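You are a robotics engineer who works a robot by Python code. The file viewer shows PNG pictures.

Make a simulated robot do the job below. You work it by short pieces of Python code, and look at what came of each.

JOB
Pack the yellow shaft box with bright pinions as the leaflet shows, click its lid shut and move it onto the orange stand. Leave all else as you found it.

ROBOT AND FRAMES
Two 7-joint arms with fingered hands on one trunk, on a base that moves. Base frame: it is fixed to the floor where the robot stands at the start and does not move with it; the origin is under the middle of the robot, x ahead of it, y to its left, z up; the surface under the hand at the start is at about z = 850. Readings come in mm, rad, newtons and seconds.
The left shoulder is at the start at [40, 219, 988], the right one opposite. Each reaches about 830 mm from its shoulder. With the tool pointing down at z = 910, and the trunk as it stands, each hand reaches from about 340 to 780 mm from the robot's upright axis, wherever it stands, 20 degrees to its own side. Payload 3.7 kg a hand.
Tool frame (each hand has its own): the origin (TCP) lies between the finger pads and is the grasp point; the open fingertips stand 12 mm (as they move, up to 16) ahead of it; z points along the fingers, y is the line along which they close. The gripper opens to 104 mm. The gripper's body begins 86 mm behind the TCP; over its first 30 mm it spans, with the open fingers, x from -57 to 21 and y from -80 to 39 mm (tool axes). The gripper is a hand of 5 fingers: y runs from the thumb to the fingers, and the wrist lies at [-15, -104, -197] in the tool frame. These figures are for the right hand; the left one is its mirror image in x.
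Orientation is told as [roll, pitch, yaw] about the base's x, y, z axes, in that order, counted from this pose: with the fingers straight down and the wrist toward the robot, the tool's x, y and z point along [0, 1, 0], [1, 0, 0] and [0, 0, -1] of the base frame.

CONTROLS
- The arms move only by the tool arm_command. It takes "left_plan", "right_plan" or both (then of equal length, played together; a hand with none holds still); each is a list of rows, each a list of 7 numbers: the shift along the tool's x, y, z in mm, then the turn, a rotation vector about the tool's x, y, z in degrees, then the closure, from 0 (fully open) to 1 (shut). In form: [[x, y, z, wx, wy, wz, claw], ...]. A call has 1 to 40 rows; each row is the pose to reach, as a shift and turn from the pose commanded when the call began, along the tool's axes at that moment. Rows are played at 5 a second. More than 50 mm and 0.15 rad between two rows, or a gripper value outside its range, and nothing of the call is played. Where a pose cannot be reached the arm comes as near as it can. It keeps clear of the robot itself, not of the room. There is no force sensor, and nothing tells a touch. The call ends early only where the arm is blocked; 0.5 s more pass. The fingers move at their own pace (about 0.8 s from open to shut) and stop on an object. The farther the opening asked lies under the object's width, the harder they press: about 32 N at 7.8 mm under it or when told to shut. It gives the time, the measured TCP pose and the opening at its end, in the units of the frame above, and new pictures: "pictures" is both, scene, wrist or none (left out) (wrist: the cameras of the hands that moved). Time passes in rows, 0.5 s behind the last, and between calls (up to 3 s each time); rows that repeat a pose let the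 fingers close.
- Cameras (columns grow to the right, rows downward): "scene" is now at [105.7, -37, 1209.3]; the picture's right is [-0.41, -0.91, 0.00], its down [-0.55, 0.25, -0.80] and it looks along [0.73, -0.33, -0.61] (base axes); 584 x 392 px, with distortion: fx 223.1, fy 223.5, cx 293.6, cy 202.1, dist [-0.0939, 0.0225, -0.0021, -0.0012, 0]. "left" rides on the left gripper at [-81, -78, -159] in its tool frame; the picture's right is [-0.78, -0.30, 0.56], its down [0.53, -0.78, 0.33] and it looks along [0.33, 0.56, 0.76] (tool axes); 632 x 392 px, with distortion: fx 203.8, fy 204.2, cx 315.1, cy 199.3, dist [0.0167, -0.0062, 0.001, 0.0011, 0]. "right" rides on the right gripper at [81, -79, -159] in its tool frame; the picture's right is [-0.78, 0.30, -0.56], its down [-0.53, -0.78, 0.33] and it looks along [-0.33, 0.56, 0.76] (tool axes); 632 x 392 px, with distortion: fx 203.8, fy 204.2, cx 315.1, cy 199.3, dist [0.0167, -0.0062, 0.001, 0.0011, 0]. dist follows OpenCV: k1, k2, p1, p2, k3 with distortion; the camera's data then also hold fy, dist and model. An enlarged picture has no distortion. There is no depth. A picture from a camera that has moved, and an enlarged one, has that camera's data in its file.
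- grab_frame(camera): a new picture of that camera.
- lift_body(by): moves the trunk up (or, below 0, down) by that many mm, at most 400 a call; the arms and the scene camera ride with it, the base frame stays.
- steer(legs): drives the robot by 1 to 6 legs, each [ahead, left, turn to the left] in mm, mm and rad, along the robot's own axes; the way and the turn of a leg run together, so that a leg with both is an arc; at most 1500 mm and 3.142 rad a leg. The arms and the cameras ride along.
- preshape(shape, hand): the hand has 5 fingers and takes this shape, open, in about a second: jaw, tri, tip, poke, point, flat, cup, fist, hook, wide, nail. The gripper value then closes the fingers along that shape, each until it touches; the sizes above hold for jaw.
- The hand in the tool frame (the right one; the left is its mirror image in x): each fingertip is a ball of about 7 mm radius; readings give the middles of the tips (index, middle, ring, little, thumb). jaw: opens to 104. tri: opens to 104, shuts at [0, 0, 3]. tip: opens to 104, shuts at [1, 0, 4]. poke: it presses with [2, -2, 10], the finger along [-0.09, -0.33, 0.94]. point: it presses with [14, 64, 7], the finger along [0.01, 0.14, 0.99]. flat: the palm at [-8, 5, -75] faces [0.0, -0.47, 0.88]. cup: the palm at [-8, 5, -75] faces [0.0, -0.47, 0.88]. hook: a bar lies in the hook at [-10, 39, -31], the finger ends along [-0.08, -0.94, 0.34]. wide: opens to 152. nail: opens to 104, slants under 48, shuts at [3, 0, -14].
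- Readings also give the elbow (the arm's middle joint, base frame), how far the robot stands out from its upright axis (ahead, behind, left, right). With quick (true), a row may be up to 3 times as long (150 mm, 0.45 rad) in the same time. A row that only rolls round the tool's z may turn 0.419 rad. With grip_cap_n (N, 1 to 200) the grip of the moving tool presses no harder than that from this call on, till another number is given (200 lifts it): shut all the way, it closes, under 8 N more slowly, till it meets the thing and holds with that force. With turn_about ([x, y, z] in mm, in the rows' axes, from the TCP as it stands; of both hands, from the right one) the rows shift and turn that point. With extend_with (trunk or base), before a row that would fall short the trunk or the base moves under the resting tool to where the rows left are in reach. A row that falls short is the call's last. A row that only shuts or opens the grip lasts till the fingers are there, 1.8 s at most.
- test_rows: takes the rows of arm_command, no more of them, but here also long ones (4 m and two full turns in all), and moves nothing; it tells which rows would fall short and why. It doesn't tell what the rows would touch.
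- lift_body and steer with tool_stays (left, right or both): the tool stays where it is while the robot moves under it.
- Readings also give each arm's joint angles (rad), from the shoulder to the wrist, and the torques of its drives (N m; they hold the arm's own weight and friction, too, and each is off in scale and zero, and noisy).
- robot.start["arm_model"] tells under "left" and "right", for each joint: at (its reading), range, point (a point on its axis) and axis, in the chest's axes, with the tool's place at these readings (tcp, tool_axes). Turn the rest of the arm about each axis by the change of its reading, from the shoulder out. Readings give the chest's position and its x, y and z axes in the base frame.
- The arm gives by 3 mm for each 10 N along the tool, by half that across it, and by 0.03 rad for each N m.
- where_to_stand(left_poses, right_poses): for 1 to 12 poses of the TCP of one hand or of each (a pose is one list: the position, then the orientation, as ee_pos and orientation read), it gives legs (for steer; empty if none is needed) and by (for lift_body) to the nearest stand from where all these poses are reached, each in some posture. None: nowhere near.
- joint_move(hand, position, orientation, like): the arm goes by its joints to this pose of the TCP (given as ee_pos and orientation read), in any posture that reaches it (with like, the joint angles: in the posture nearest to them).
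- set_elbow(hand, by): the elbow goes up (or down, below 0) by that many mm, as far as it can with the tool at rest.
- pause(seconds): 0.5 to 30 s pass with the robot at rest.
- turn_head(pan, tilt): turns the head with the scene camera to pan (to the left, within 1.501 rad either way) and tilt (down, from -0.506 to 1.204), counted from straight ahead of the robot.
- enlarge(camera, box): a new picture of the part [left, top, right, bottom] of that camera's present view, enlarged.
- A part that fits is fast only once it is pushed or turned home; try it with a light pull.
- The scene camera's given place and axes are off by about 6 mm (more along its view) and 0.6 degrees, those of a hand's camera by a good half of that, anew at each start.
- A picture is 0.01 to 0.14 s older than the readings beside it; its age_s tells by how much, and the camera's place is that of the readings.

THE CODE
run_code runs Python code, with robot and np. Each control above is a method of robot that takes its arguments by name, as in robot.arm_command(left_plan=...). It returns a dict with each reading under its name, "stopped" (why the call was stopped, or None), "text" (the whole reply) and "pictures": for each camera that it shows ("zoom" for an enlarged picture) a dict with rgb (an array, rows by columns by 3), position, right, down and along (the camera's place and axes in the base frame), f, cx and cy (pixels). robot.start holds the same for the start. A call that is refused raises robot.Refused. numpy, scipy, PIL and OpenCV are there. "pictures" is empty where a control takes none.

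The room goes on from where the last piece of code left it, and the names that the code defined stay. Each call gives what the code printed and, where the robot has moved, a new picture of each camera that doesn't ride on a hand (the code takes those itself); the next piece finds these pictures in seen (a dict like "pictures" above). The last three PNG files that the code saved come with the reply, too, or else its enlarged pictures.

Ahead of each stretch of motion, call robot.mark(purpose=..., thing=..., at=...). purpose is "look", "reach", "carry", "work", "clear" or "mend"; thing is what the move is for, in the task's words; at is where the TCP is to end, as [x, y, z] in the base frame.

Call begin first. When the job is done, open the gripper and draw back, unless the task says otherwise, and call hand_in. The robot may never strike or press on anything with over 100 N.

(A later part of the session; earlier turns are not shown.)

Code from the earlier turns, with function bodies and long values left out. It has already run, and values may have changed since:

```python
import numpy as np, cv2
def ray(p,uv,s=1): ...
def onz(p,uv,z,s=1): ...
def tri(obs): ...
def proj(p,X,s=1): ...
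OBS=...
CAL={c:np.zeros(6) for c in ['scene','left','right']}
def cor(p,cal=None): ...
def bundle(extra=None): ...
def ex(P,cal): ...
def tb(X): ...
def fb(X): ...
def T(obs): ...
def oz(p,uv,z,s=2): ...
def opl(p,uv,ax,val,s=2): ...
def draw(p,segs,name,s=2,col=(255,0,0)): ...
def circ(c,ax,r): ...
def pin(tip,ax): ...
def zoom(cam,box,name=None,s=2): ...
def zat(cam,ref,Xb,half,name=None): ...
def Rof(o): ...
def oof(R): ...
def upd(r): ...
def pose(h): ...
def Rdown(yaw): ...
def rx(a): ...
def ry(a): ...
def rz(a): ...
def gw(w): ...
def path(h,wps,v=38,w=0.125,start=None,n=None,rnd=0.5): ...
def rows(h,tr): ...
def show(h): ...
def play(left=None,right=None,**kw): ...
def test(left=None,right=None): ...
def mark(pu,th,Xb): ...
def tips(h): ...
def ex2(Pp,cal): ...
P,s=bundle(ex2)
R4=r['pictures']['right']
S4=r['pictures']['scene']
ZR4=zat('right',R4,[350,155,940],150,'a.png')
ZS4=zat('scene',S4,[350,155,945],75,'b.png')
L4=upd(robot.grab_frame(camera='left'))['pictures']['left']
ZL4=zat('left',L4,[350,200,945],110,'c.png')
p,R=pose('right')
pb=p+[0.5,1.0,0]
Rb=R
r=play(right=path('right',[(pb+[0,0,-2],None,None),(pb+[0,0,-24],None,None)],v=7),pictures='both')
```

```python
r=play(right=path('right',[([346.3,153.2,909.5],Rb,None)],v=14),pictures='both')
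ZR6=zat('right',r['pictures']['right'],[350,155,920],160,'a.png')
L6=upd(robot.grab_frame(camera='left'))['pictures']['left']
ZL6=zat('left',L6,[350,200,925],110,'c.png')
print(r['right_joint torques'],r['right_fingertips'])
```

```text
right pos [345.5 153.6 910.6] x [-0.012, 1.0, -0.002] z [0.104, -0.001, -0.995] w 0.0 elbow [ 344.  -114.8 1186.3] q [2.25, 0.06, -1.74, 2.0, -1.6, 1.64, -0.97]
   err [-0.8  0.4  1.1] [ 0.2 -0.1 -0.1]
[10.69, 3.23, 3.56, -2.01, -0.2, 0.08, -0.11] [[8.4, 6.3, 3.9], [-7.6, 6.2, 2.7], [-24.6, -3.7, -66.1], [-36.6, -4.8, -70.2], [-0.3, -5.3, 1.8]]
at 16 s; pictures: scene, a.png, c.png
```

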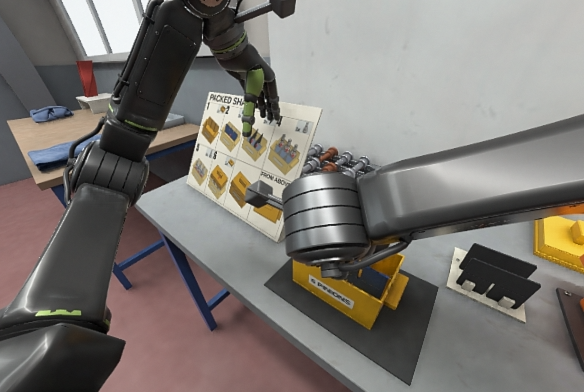

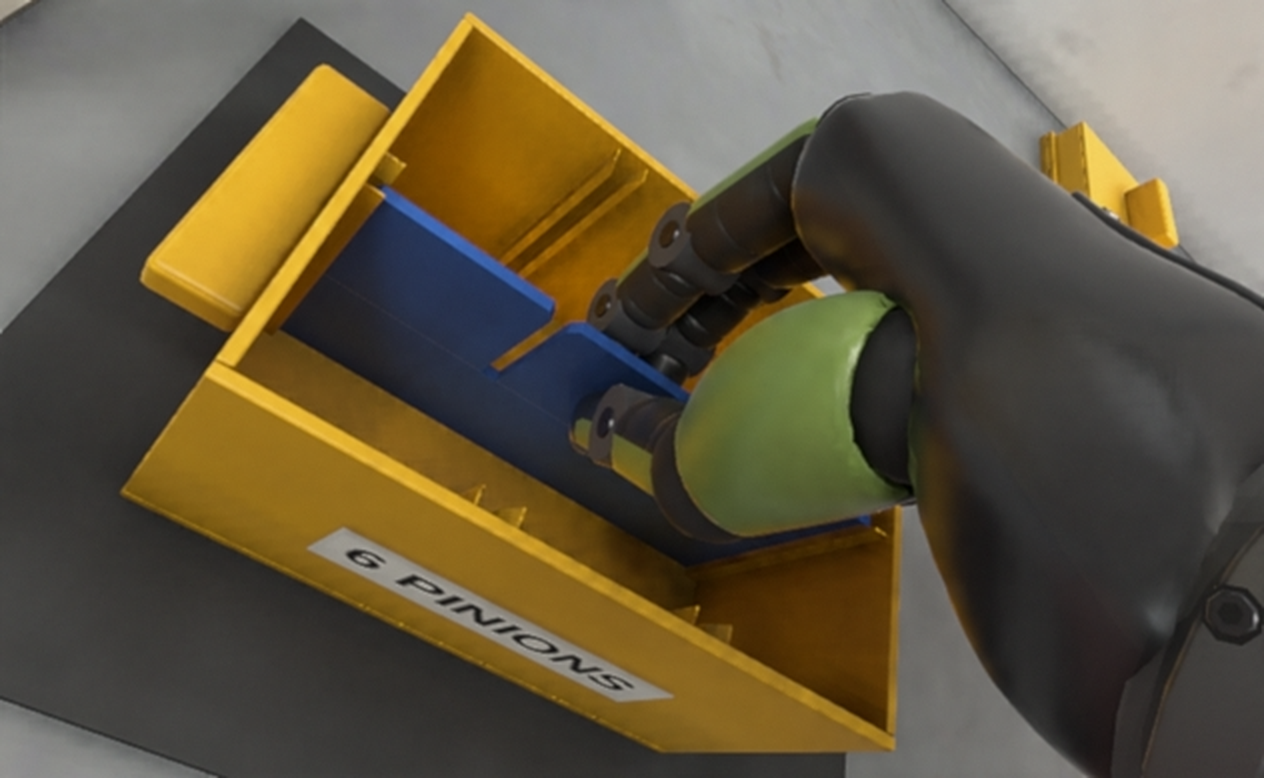

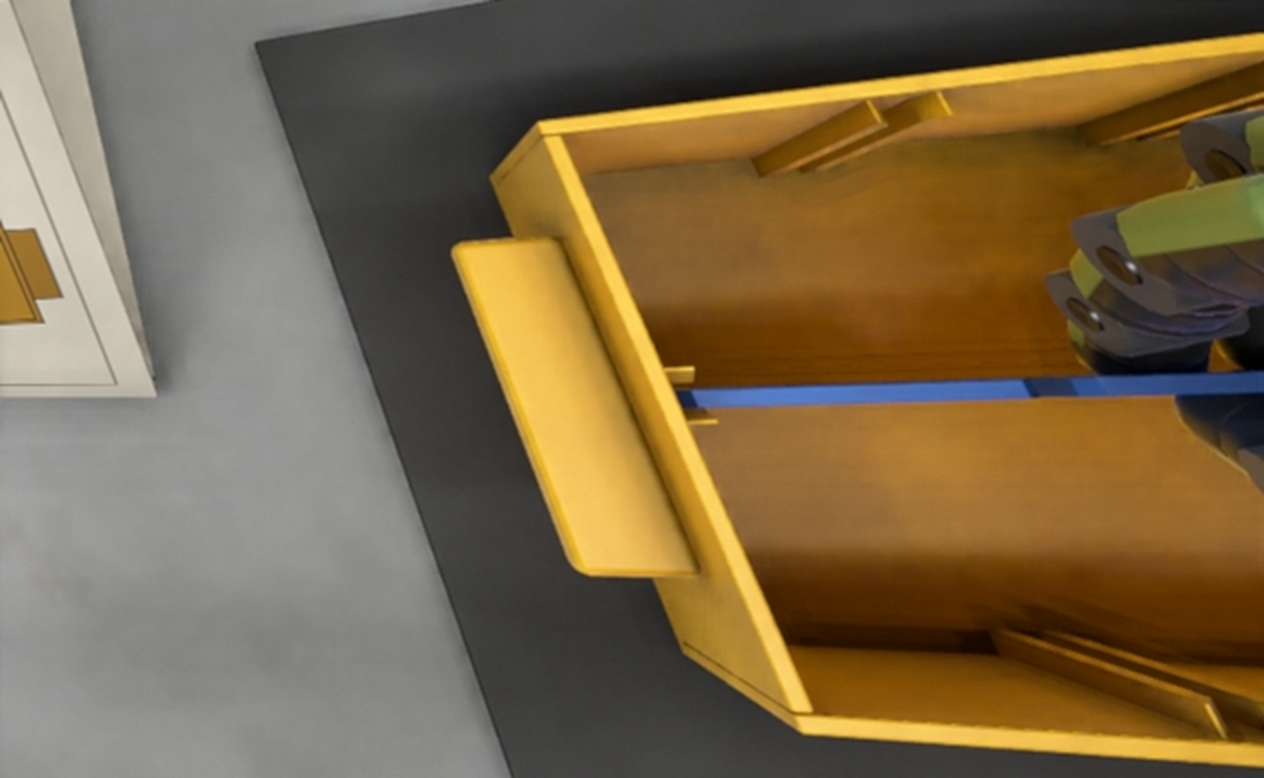

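```python
print('slot',opl(ZR6,(486,371),0,345.6),'bottom',opl(ZR6,(281,329),0,345.6),opl(ZR6,(686,566),0,345.6),'guidefoot',opl(ZR6,(272,332),0,343),'top',T([(ZR6,(548,299)),(ZL6,(1020,380))]))
print('box',T([(ZR6,(468,12)),(ZL6,(538,121))]),T([(ZR6,(207,373)),(ZL6,(801,734))]),T([(ZR6,(121,493)),(ZL6,(685,654))]),oz(ZR6,(893,751),932.5))
def intool(p,X):
    pp,R=pose('right'); return R.T@(X-pp)
print(intool(ZR6,opl(ZR6,(486,371),0,345.6)))
print('k2',tb(P['k2TR']),'k1',tb(P['k1TL']),tb(P['k1TR']),tb(P['k1BL']))
```

```text
slot [345.6 178.7 890. ] bottom [345.6 222.2 854.5] [345.6  81.7 854. ] guidefoot [343.  223.6 855.9] top (array([347.8, 182.3, 924.8]), [1.1, 1.1])
box (array([399.8, 229.8, 930. ]), [0.3, 0.3]) (array([294.8, 230.3, 933.5]), [0.1, 0.1]) (array([294.4, 230.5, 855.2]), [0.1, 0.1]) [294.4  77.7 932.5]
[25.1 -1.8 20.4]
k2 [ 518.7 -119.9  922.2] k1 [473.8 -24.5 922.4] [ 474.3 -120.3  922.9] [471.6 -24.8 855.4]
at 16 s; pictures: none, as the robot has not moved
```

```python
mark('clear','blue long divider',[346,153,965])
p,R=pose('right')
tr=[(p,R,gw(18))]
tr+=path('right',[(p+[0,0,55],None,gw(24))],start=tr[-1],v=24)[:-1]
r=play(right=tr)
Rk=Rdown(0)@rx(-6.2)
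mark('reach','black cross divider',[472,-49,912])
tr=path('right',[([365,130,985],Rk,None),([472,-49,975],None,gw(26)),([472,-49,940],None,None)])
tr=tr[:-1]+path('right',[([472,-49,911.5],None,gw(20))],start=tr[-2],v=16)
tr+=[(tr[-1][0],tr[-1][1],1.0)]
r=play(right=tr,pictures='both'); print(r['right_fingertips'])
ZR7=zat('right',r['pictures']['right'],[472,-70,900],130,'a.png')
ZS7=zat('scene',r['pictures']['scene'],[472,-70,900],60,'b.png')
ZS7b=zat('scene',r['pictures']['scene'],[348,153,900],75,'c.png')
```

```text
right pos [346.9 151.7 958.2] x [-0.009, 1.0, -0.006] z [0.103, -0.005, -0.995] w 23.4 elbow [ 334.3 -130.9 1199.4] q [2.31, 0.1, -1.66, 1.92, -1.53, 1.69, -1.08]
   err [ 1.4 -2.   0.7] [-0.2  0.1 -0.2]
right pos [470.9 -46.8 909.4] x [-0.004, 1.0, 0.002] z [0.108, 0.002, -0.994] w 0.2 elbow [ 352.9 -357.1 1115.8] q [2.22, 0.87, -1.87, 2.28, -1.88, 1.55, -1.44]
   err [-1.1  2.2 -2.1] [0.1 0.  0.2]
[[7.7, 6.3, 3.9], [-8.2, 5.4, 3.7], [-25.2, -6.4, -62.4], [-35.7, -7.9, -67.7], [-0.2, -4.3, 3.8]]
at 22 s; pictures: scene, a.png, b.png, c.png
```

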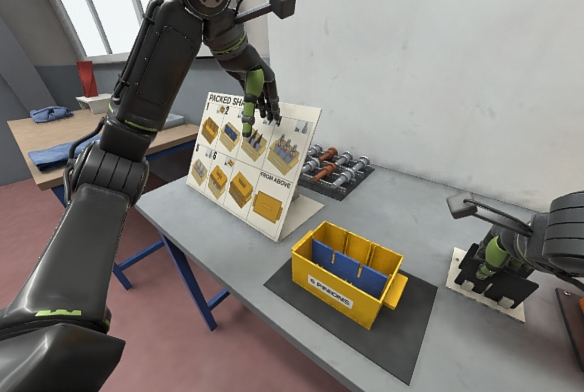

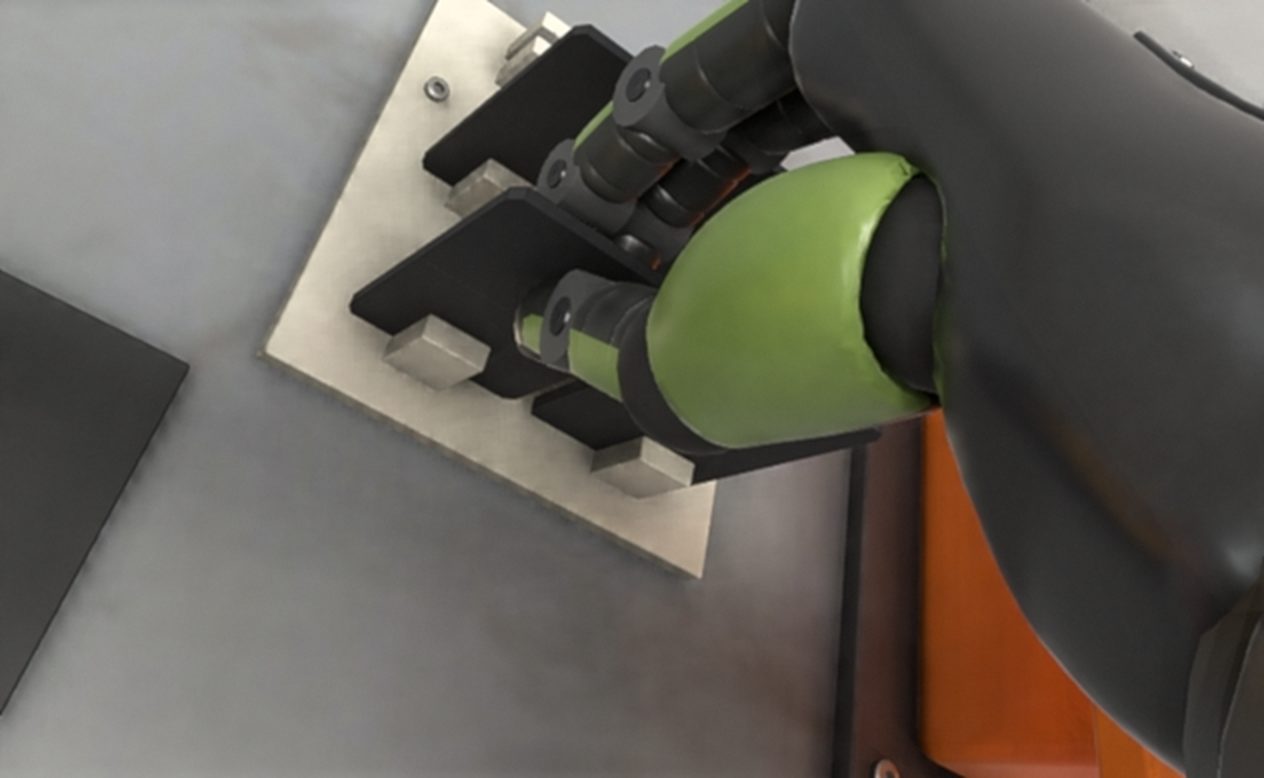

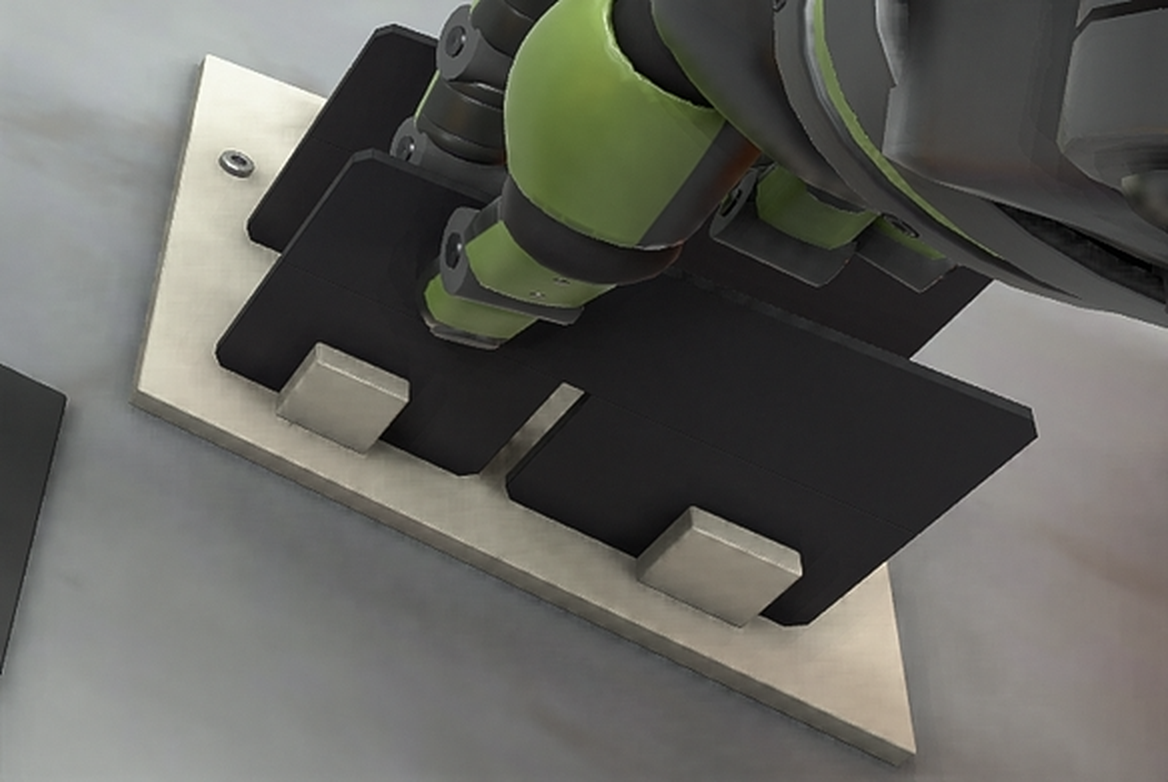

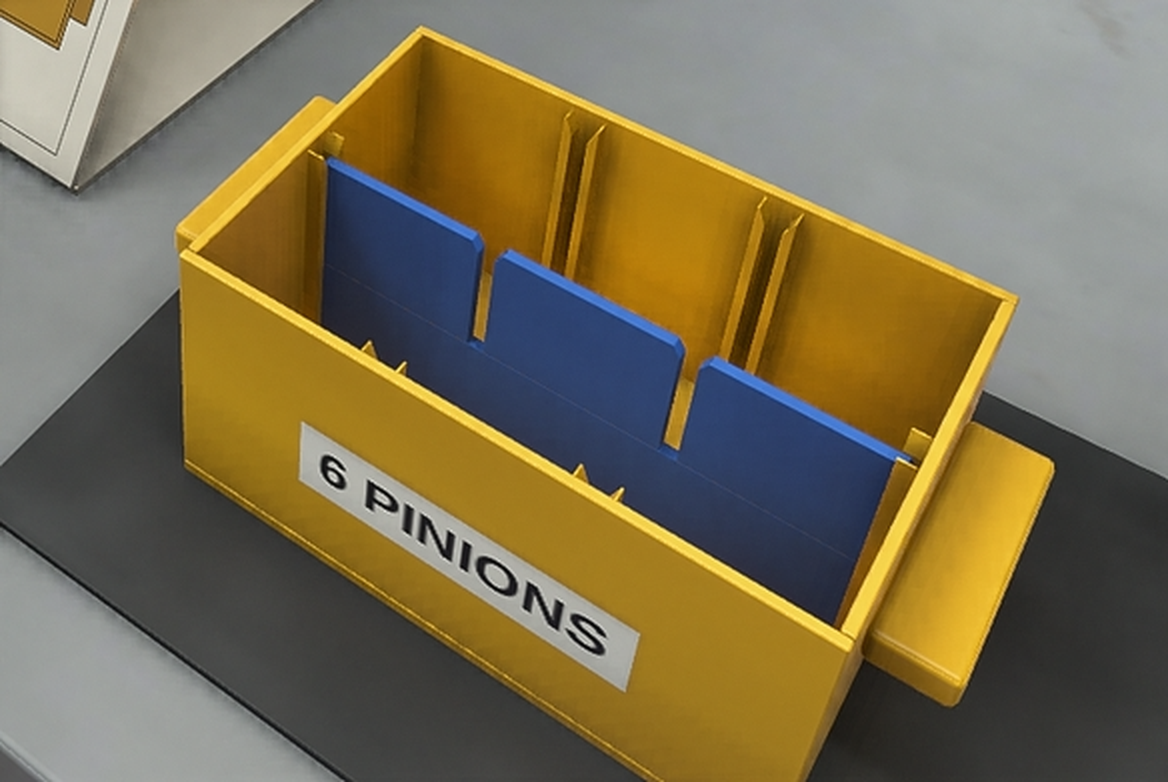

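```python
for uv in [(420,26),(1019,298),(180,254),(851,652)]: print(oz(ZS7b,uv,932.7))
mark('carry','black cross divider',[322,176,910])
Rk2=Rdown(90)@rx(-6.2)
p,R=pose('right')
tr=path('right',[(p+[0,0,28],None,None)],v=12)[:-1]
tr+=path('right',[([470,-47,1010],R,None),([325,170,1015],Rk2,None),([322,176.3,993],None,None)],start=tr[-1],rnd=0.7)
print(len(tr),test(right=tr))
r=play(right=tr,pictures='both'); print(r['right_fingertips'])
ZR8=zat('right',r['pictures']['right'],[348,170,940],140,'a.png')
ZS8=zat('scene',r['pictures']['scene'],[348,165,950],75,'b.png')
L8=upd(robot.grab_frame(camera='left'))['pictures']['left']
ZL8=zat('left',L8,[350,200,945],110,'c.png')
```

```text
[397.9 230.2 932.7]
[397.9  74.8 932.7]
[294.5 230.7 932.7]
[294.4  74.4 932.7]
20 every row is in reach
right fingertips at the last pose, as now bent (base frame): [[356.0, 72.0, 990.0], [372.0, 67.0, 990.0], [381.0, 43.0, 1054.0], [391.0, 38.0, 1060.0], [361.0, 59.0, 990.0]]
right pos [321.8 175.8 994. ] x [-1.0, 0.0, 0.0] z [0.0, 0.105, -0.994] w 0.2 elbow [ 397.1 -231.  1117.8] q [2.01, 0.47, -1.42, 1.92, -1.29, 1.03, -2.82]
   err [-0.2 -0.5  1. ] [-0.2  0.  -0. ]
[[7.7, 6.3, 3.9], [-8.2, 5.4, 3.7], [-24.7, -3.9, -66.3], [-36.7, -6.3, -70.5], [-0.2, -4.3, 3.8]]
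at 28 s; pictures: scene, a.png, b.png, c.png
```

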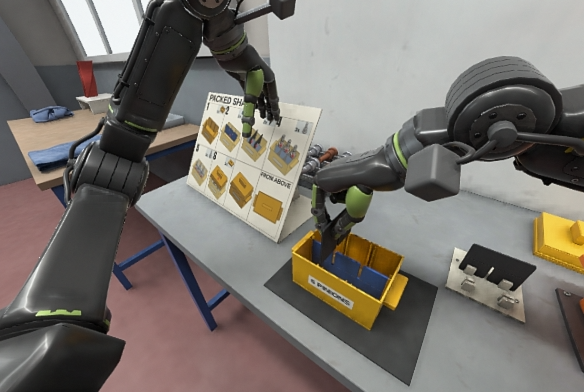

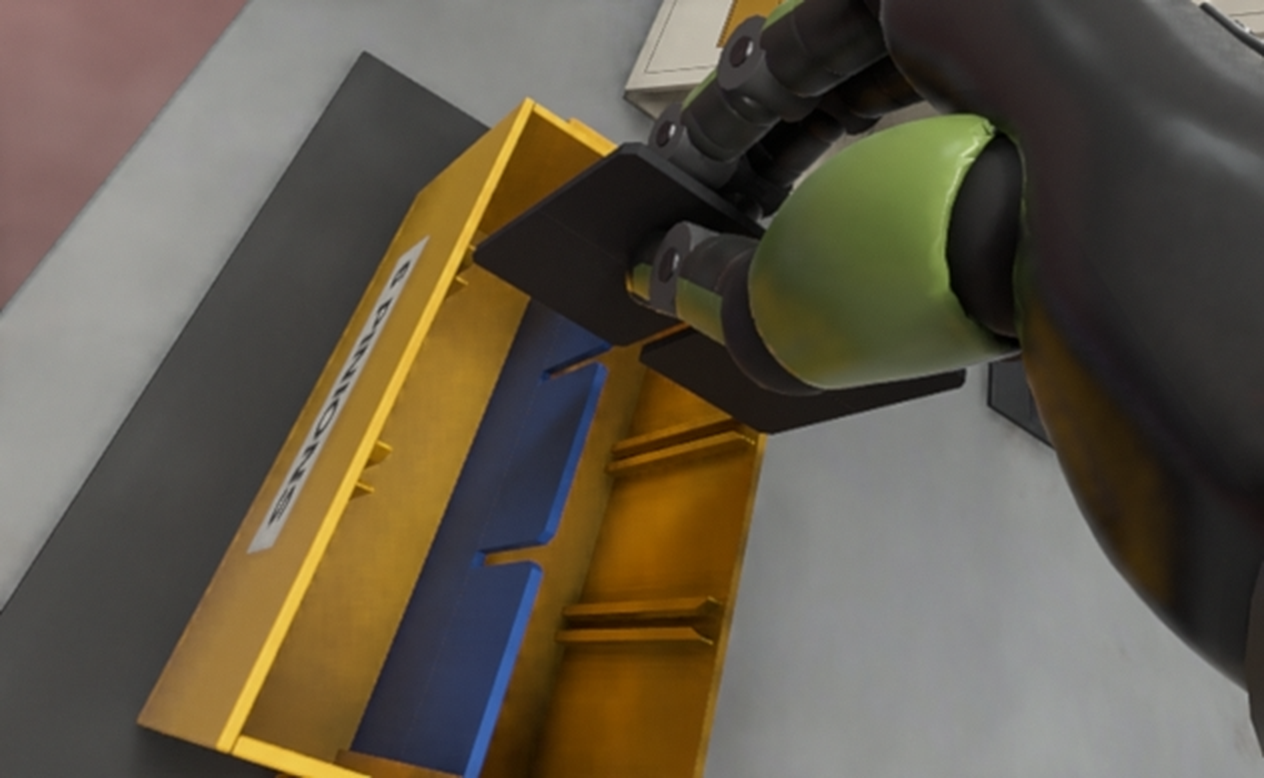

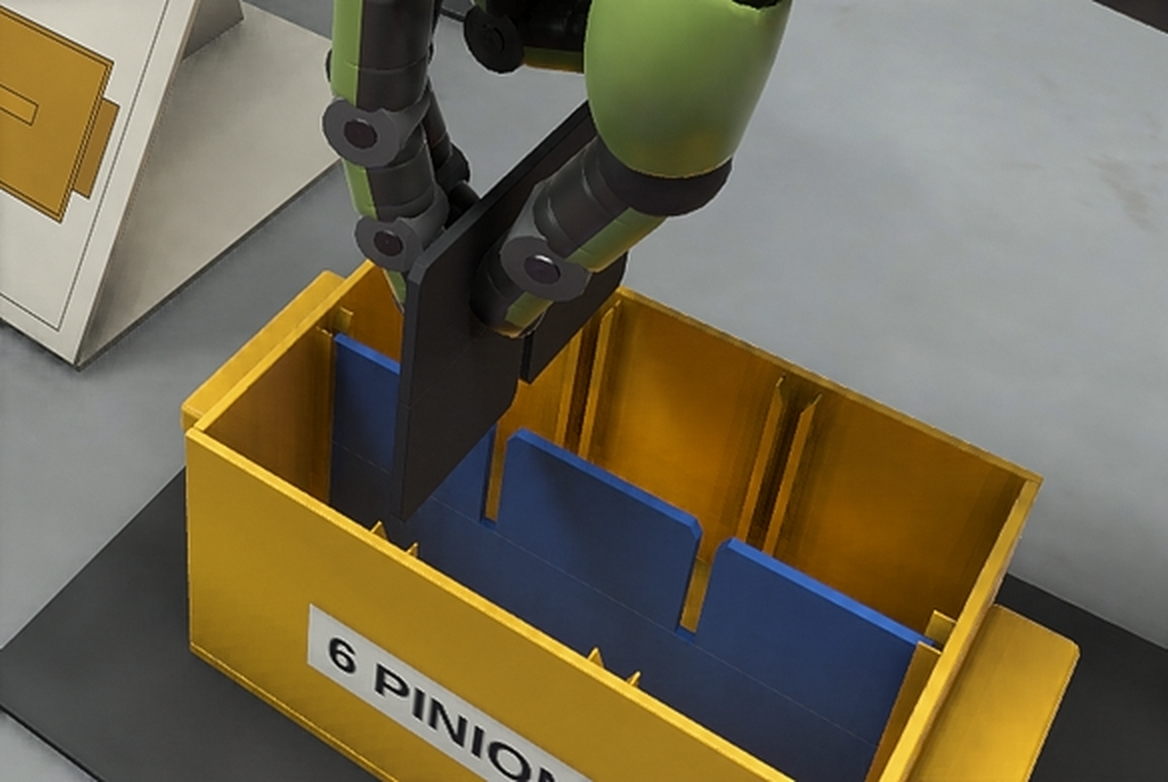

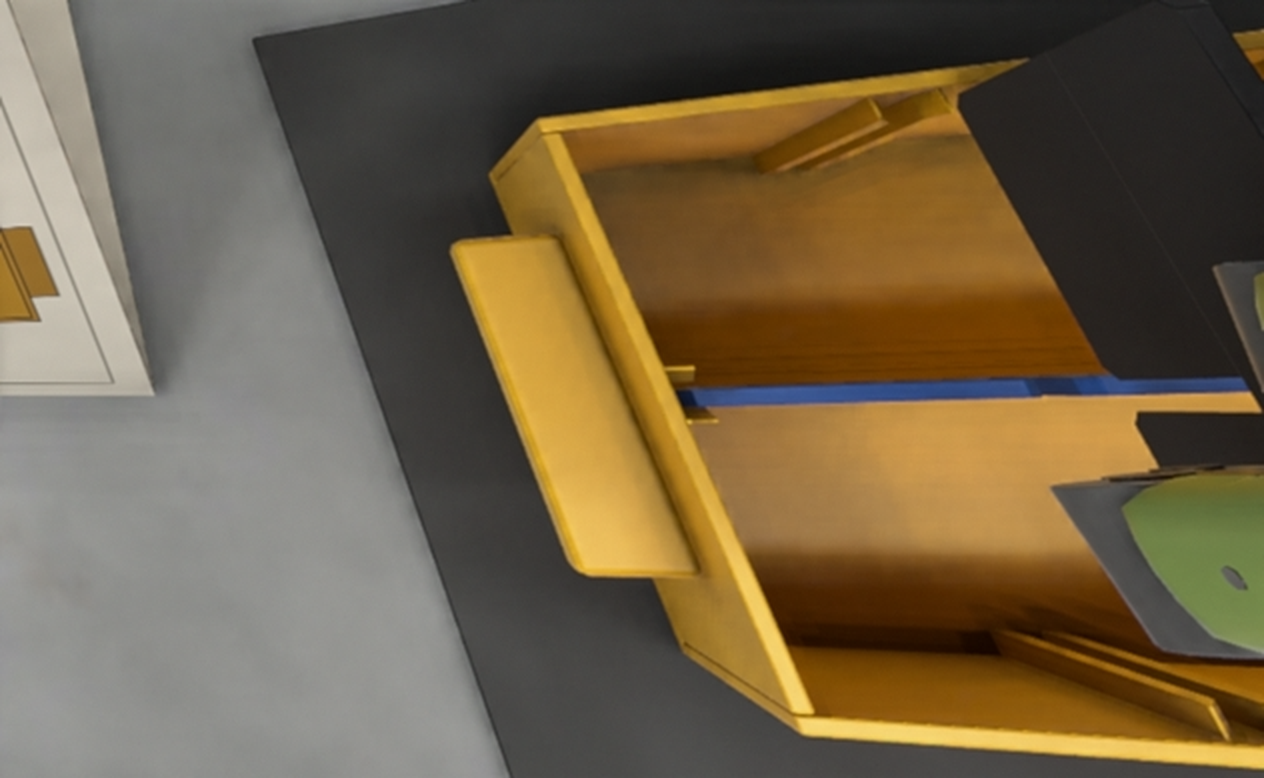

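```python
OBS['b2FL']=[(ZR6,(207,373)),(ZL6,(801,734)),(ZS7b,(180,254)),(ZR8,(528,98)),(ZS8,(186,433)),(ZL8,(801,734))]
OBS['b2FR']=[(ZR6,(893,751)),(ZS7b,(851,652)),(ZR8,(217,747))]
OBS['b2FLb']=[(ZR6,(121,493)),(ZL6,(685,654)),(ZS7b,(185,467)),(ZR8,(417,196)),(ZS8,(190,650))]
OBS['b2BL']=[(ZR6,(468,12)),(ZL6,(538,121)),(ZS7b,(420,26)),(ZL8,(539,120))]
OBS['matFL']+=[(ZR8,(364,51))];OBS['leafR']+=[(ZR8,(625,97)),(ZS8,(77,366)),(ZL8,(154,394))]
OBS['screw']+=[(ZR7,(437,89)),(ZS7,(235,163))];OBS['matBR']+=[(ZR7,(189,366)),(ZS7,(66,397))]
OBS['matBL']+=[(ZR6,(301,17)),(ZL8,(253,39))]
OBS['b2sl']=[(ZR8,(476,563)),(ZS8,(676,635)),(ZS7b,(660,452))]
P,s=bundle(ex2)
print({k:np.round(v,2).tolist() for k,v in CAL.items()},s.cost)
for n in P: 
    if n[:2] in('b2','ma','k2'): print(n,tb(P[n]),tri([(cor(p),uv,2) for p,uv in OBS[n]])[1])
for uv in [(420,26),(1019,298),(180,254),(851,652)]: print(oz(ZS7b,uv,tb(P['b2FL'])[2]))
print('nb',T([(ZR8,(475,262)),(ZS8,(405,520))]),'fb',T([(ZR8,(768,433)),(ZS8,(622,281))]),'nt',T([(ZR8,(622,148)),(ZS8,(425,272))]),'slotfar',T([(ZR8,(641,360)),(ZS8,(531,384))]))
```

```text
{'scene': [3.79, -1.13, 3.1, -0.6, -0.29, 0.78], 'left': [1.51, 0.02, -4.88, 0.3, 0.06, 0.07], 'right': [-1.93, 6.59, 1.68, 0.12, 0.4, -0.5]} 73.83732565975025
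matFL [255.2 268.3 850.5] [0.3, 0.4, 0.3]
matBL [443.8 270.  850.4] [0.6, 0.3, 0.4, 0.2, 0.8, 0.5]
matBR [447.4   0.7 850.3] [0.5, 0.5, 0.2, 0.2, 0.9, 0.2]
k2TR [ 519.5 -119.8  922.2] [0.2, 0.1, 0.1]
b2FL [295.8 229.8 931.7] [0.2, 0.2, 0.1, 0.4, 0.1, 0.4]
b2FR [296.   75.2 930.2] [0.3, 0.9, 0.6]
b2FLb [295.5 229.8 852.2] [0.5, 0.2, 0.2, 0.4, 0.4]
b2BL [400.3 229.4 930.3] [0.7, 0.6, 0.7, 0.6]
b2sl [348.1 128.2 886.6] [0.8, 0.4, 0.4]
[398.9 229.5 931.7]
[399.2  74.5 931.7]
[295.6 229.9 931.7]
[295.6  74.2 931.7]
nb (array([298.8, 174.4, 940.4]), [0.2, 0.2]) fb (array([392.3, 172.7, 940.5]), [0.9, 0.9]) nt (array([ 294.8,  172.4, 1012.5]), [0.3, 0.3]) slotfar (array([349. , 173.3, 940.2]), [0.7, 0.7])
at 28 s; pictures: none, as the robot has not moved
```

```python
def plate(c,R,L=96,H=70,t=3,ch=2.5,slot=True):
    # c = middle of the lower edge; R columns: length, thickness, up
    h=L/2;s=2.3
    o=[(-h+ch,0),(-s-ch,0),(-s,ch),(-s,35),(s,35),(s,ch),(s+ch,0),(h-ch,0),(h,ch),(h,H-ch),(h-ch,H),(-h+ch,H),(-h,H-ch),(-h,ch),(-h+ch,0)]
    return [np.array([np.array(c)+R@[a,y,b] for a,b in o]) for y in(-t/2,t/2)]
def boxm(c,yaw=0,z0=851.7,z1=931.7):
    R=rz(yaw);out=[]
    for a,b,z in[(52,78,z1),(49,75,z1),(52,78,z0)]:
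        out.append(np.array([np.r_[c,0]+R@[i*a,j*b,z] for i,j in[(1,1),(1,-1),(-1,-1),(-1,1),(1,1)]]))
    return out
Rp=rz(-1.0)@rx(1.4)
sg=plate([345.4,175,940.3],Rp)+boxm([347.6,152.1])[:2]
for p_,n in[(ZR8,'a.png'),(ZS8,'b.png'),(ZL8,'c.png')]: draw(p_,sg,n,col=(0,255,0))
```

```text
at 28 s; pictures: a.png, b.png, c.png
```

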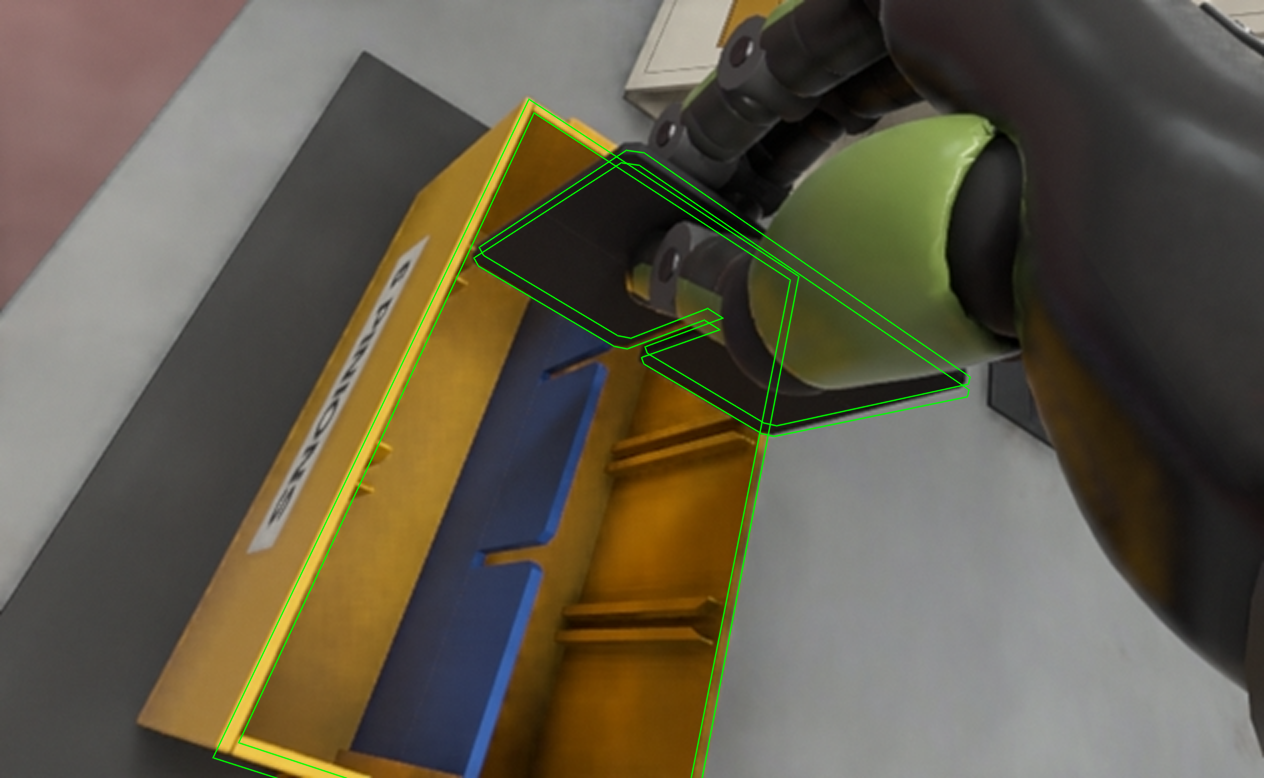

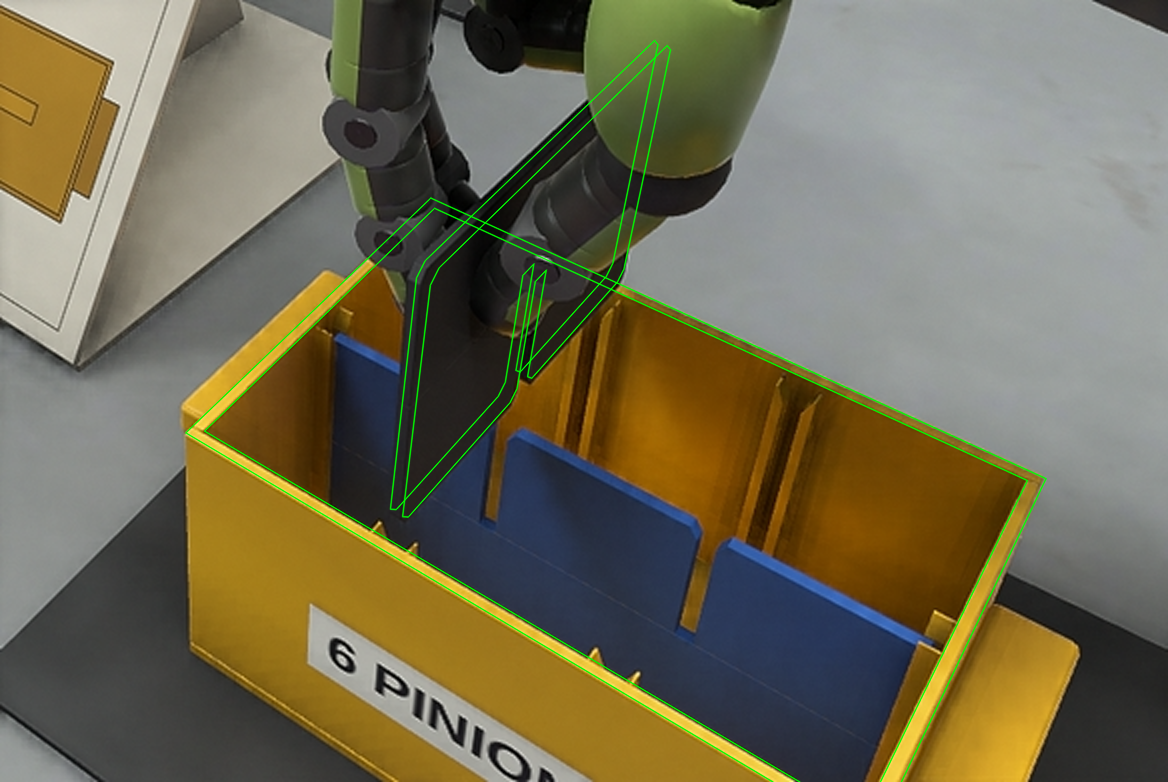

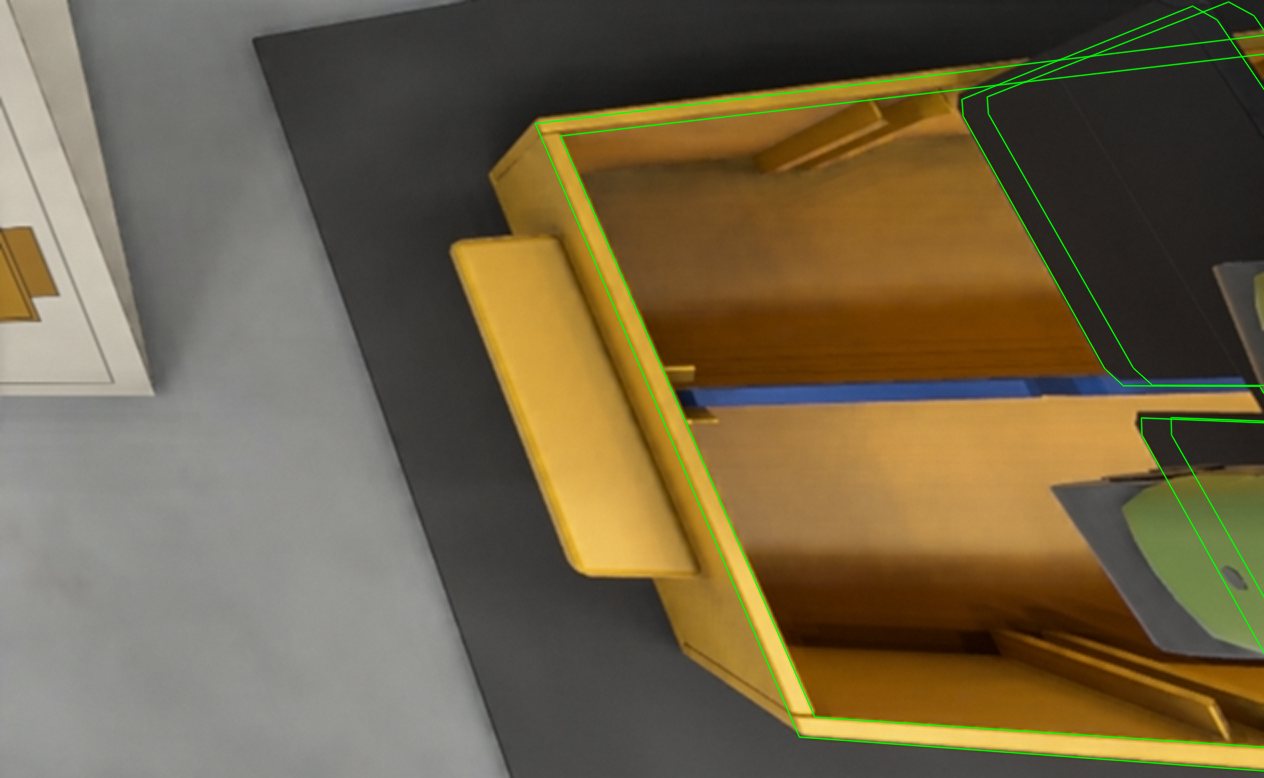

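```python
p,R=pose('right'); pk=p+[1.9,1.6,0];Rk2=rz(1.0)@R
r=play(right=path('right',[(pk+[0,0,-4],Rk2,None)],n=2)+path('right',[(pk+[0,0,-30],None,None)],v=7,start=(pk+[0,0,-4],Rk2,1.0)),pictures='both')
ZR9=zat('right',r['pictures']['right'],[348,170,930],140,'a.png')
ZS9=zat('scene',r['pictures']['scene'],[348,165,930],75,'b.png')
```

```text
right pos [324.5 178.  963.2] x [-1.0, -0.016, 0.001] z [-0.003, 0.104, -0.995] w 0.2 elbow [ 404.  -228.4 1099.4] q [1.96, 0.48, -1.45, 1.95, -1.35, 0.99, -2.83]
   err [ 0.8  0.6 -0.8] [-0.1  0.1 -0.1]
at 30 s; pictures: scene, a.png, b.png
```

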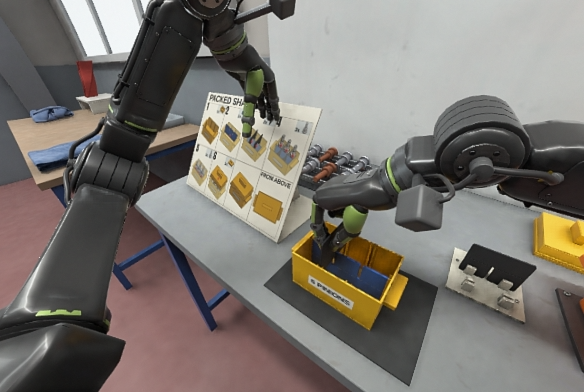

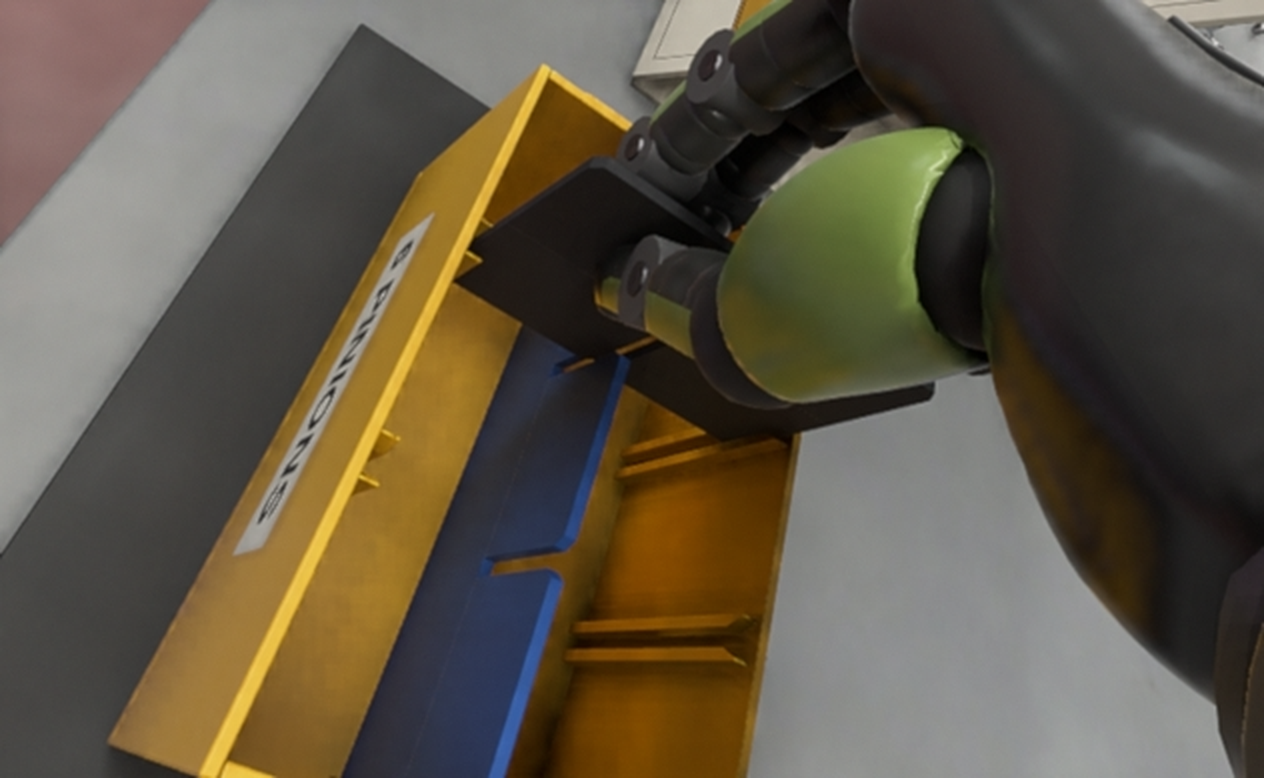

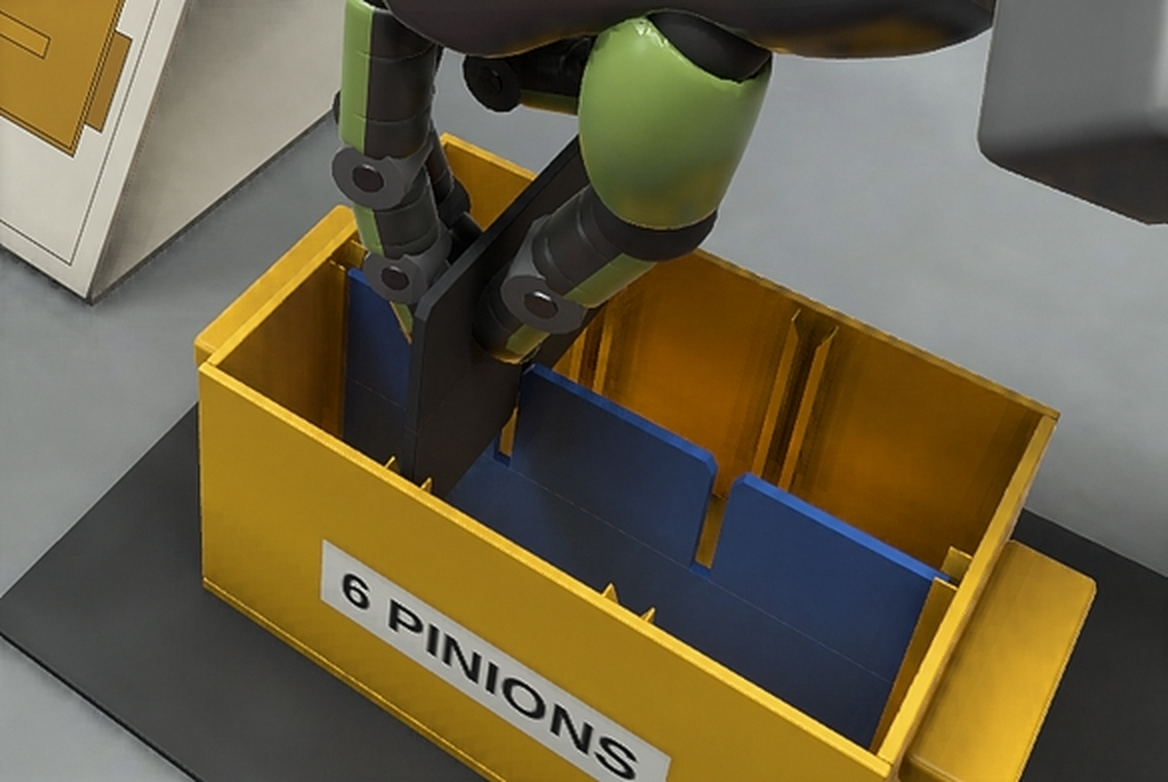

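```python
r=play(right=path('right',[([pk[0],pk[1],907],Rk2,None)],v=14),pictures='both')
ZR10=zat('right',r['pictures']['right'],[348,170,915],160,'a.png')
ZS10=zat('scene',r['pictures']['scene'],[348,165,915],75,'b.png')
L10=upd(robot.grab_frame(camera='left'))['pictures']['left']
ZL10=zat('left',L10,[350,200,925],110,'c.png')
```

```text
right pos [323.9 177.7 909.6] x [-1.0, -0.018, -0.001] z [-0.001, 0.108, -0.994] w 0.2 elbow [ 409.4 -233.7 1077.8] q [1.89, 0.49, -1.54, 2.04, -1.49, 0.88, -2.77]
   err [0.2 0.3 2.6] [ 0.2 -0.1  0. ]
at 31 s; pictures: scene, a.png, b.png, c.png
```

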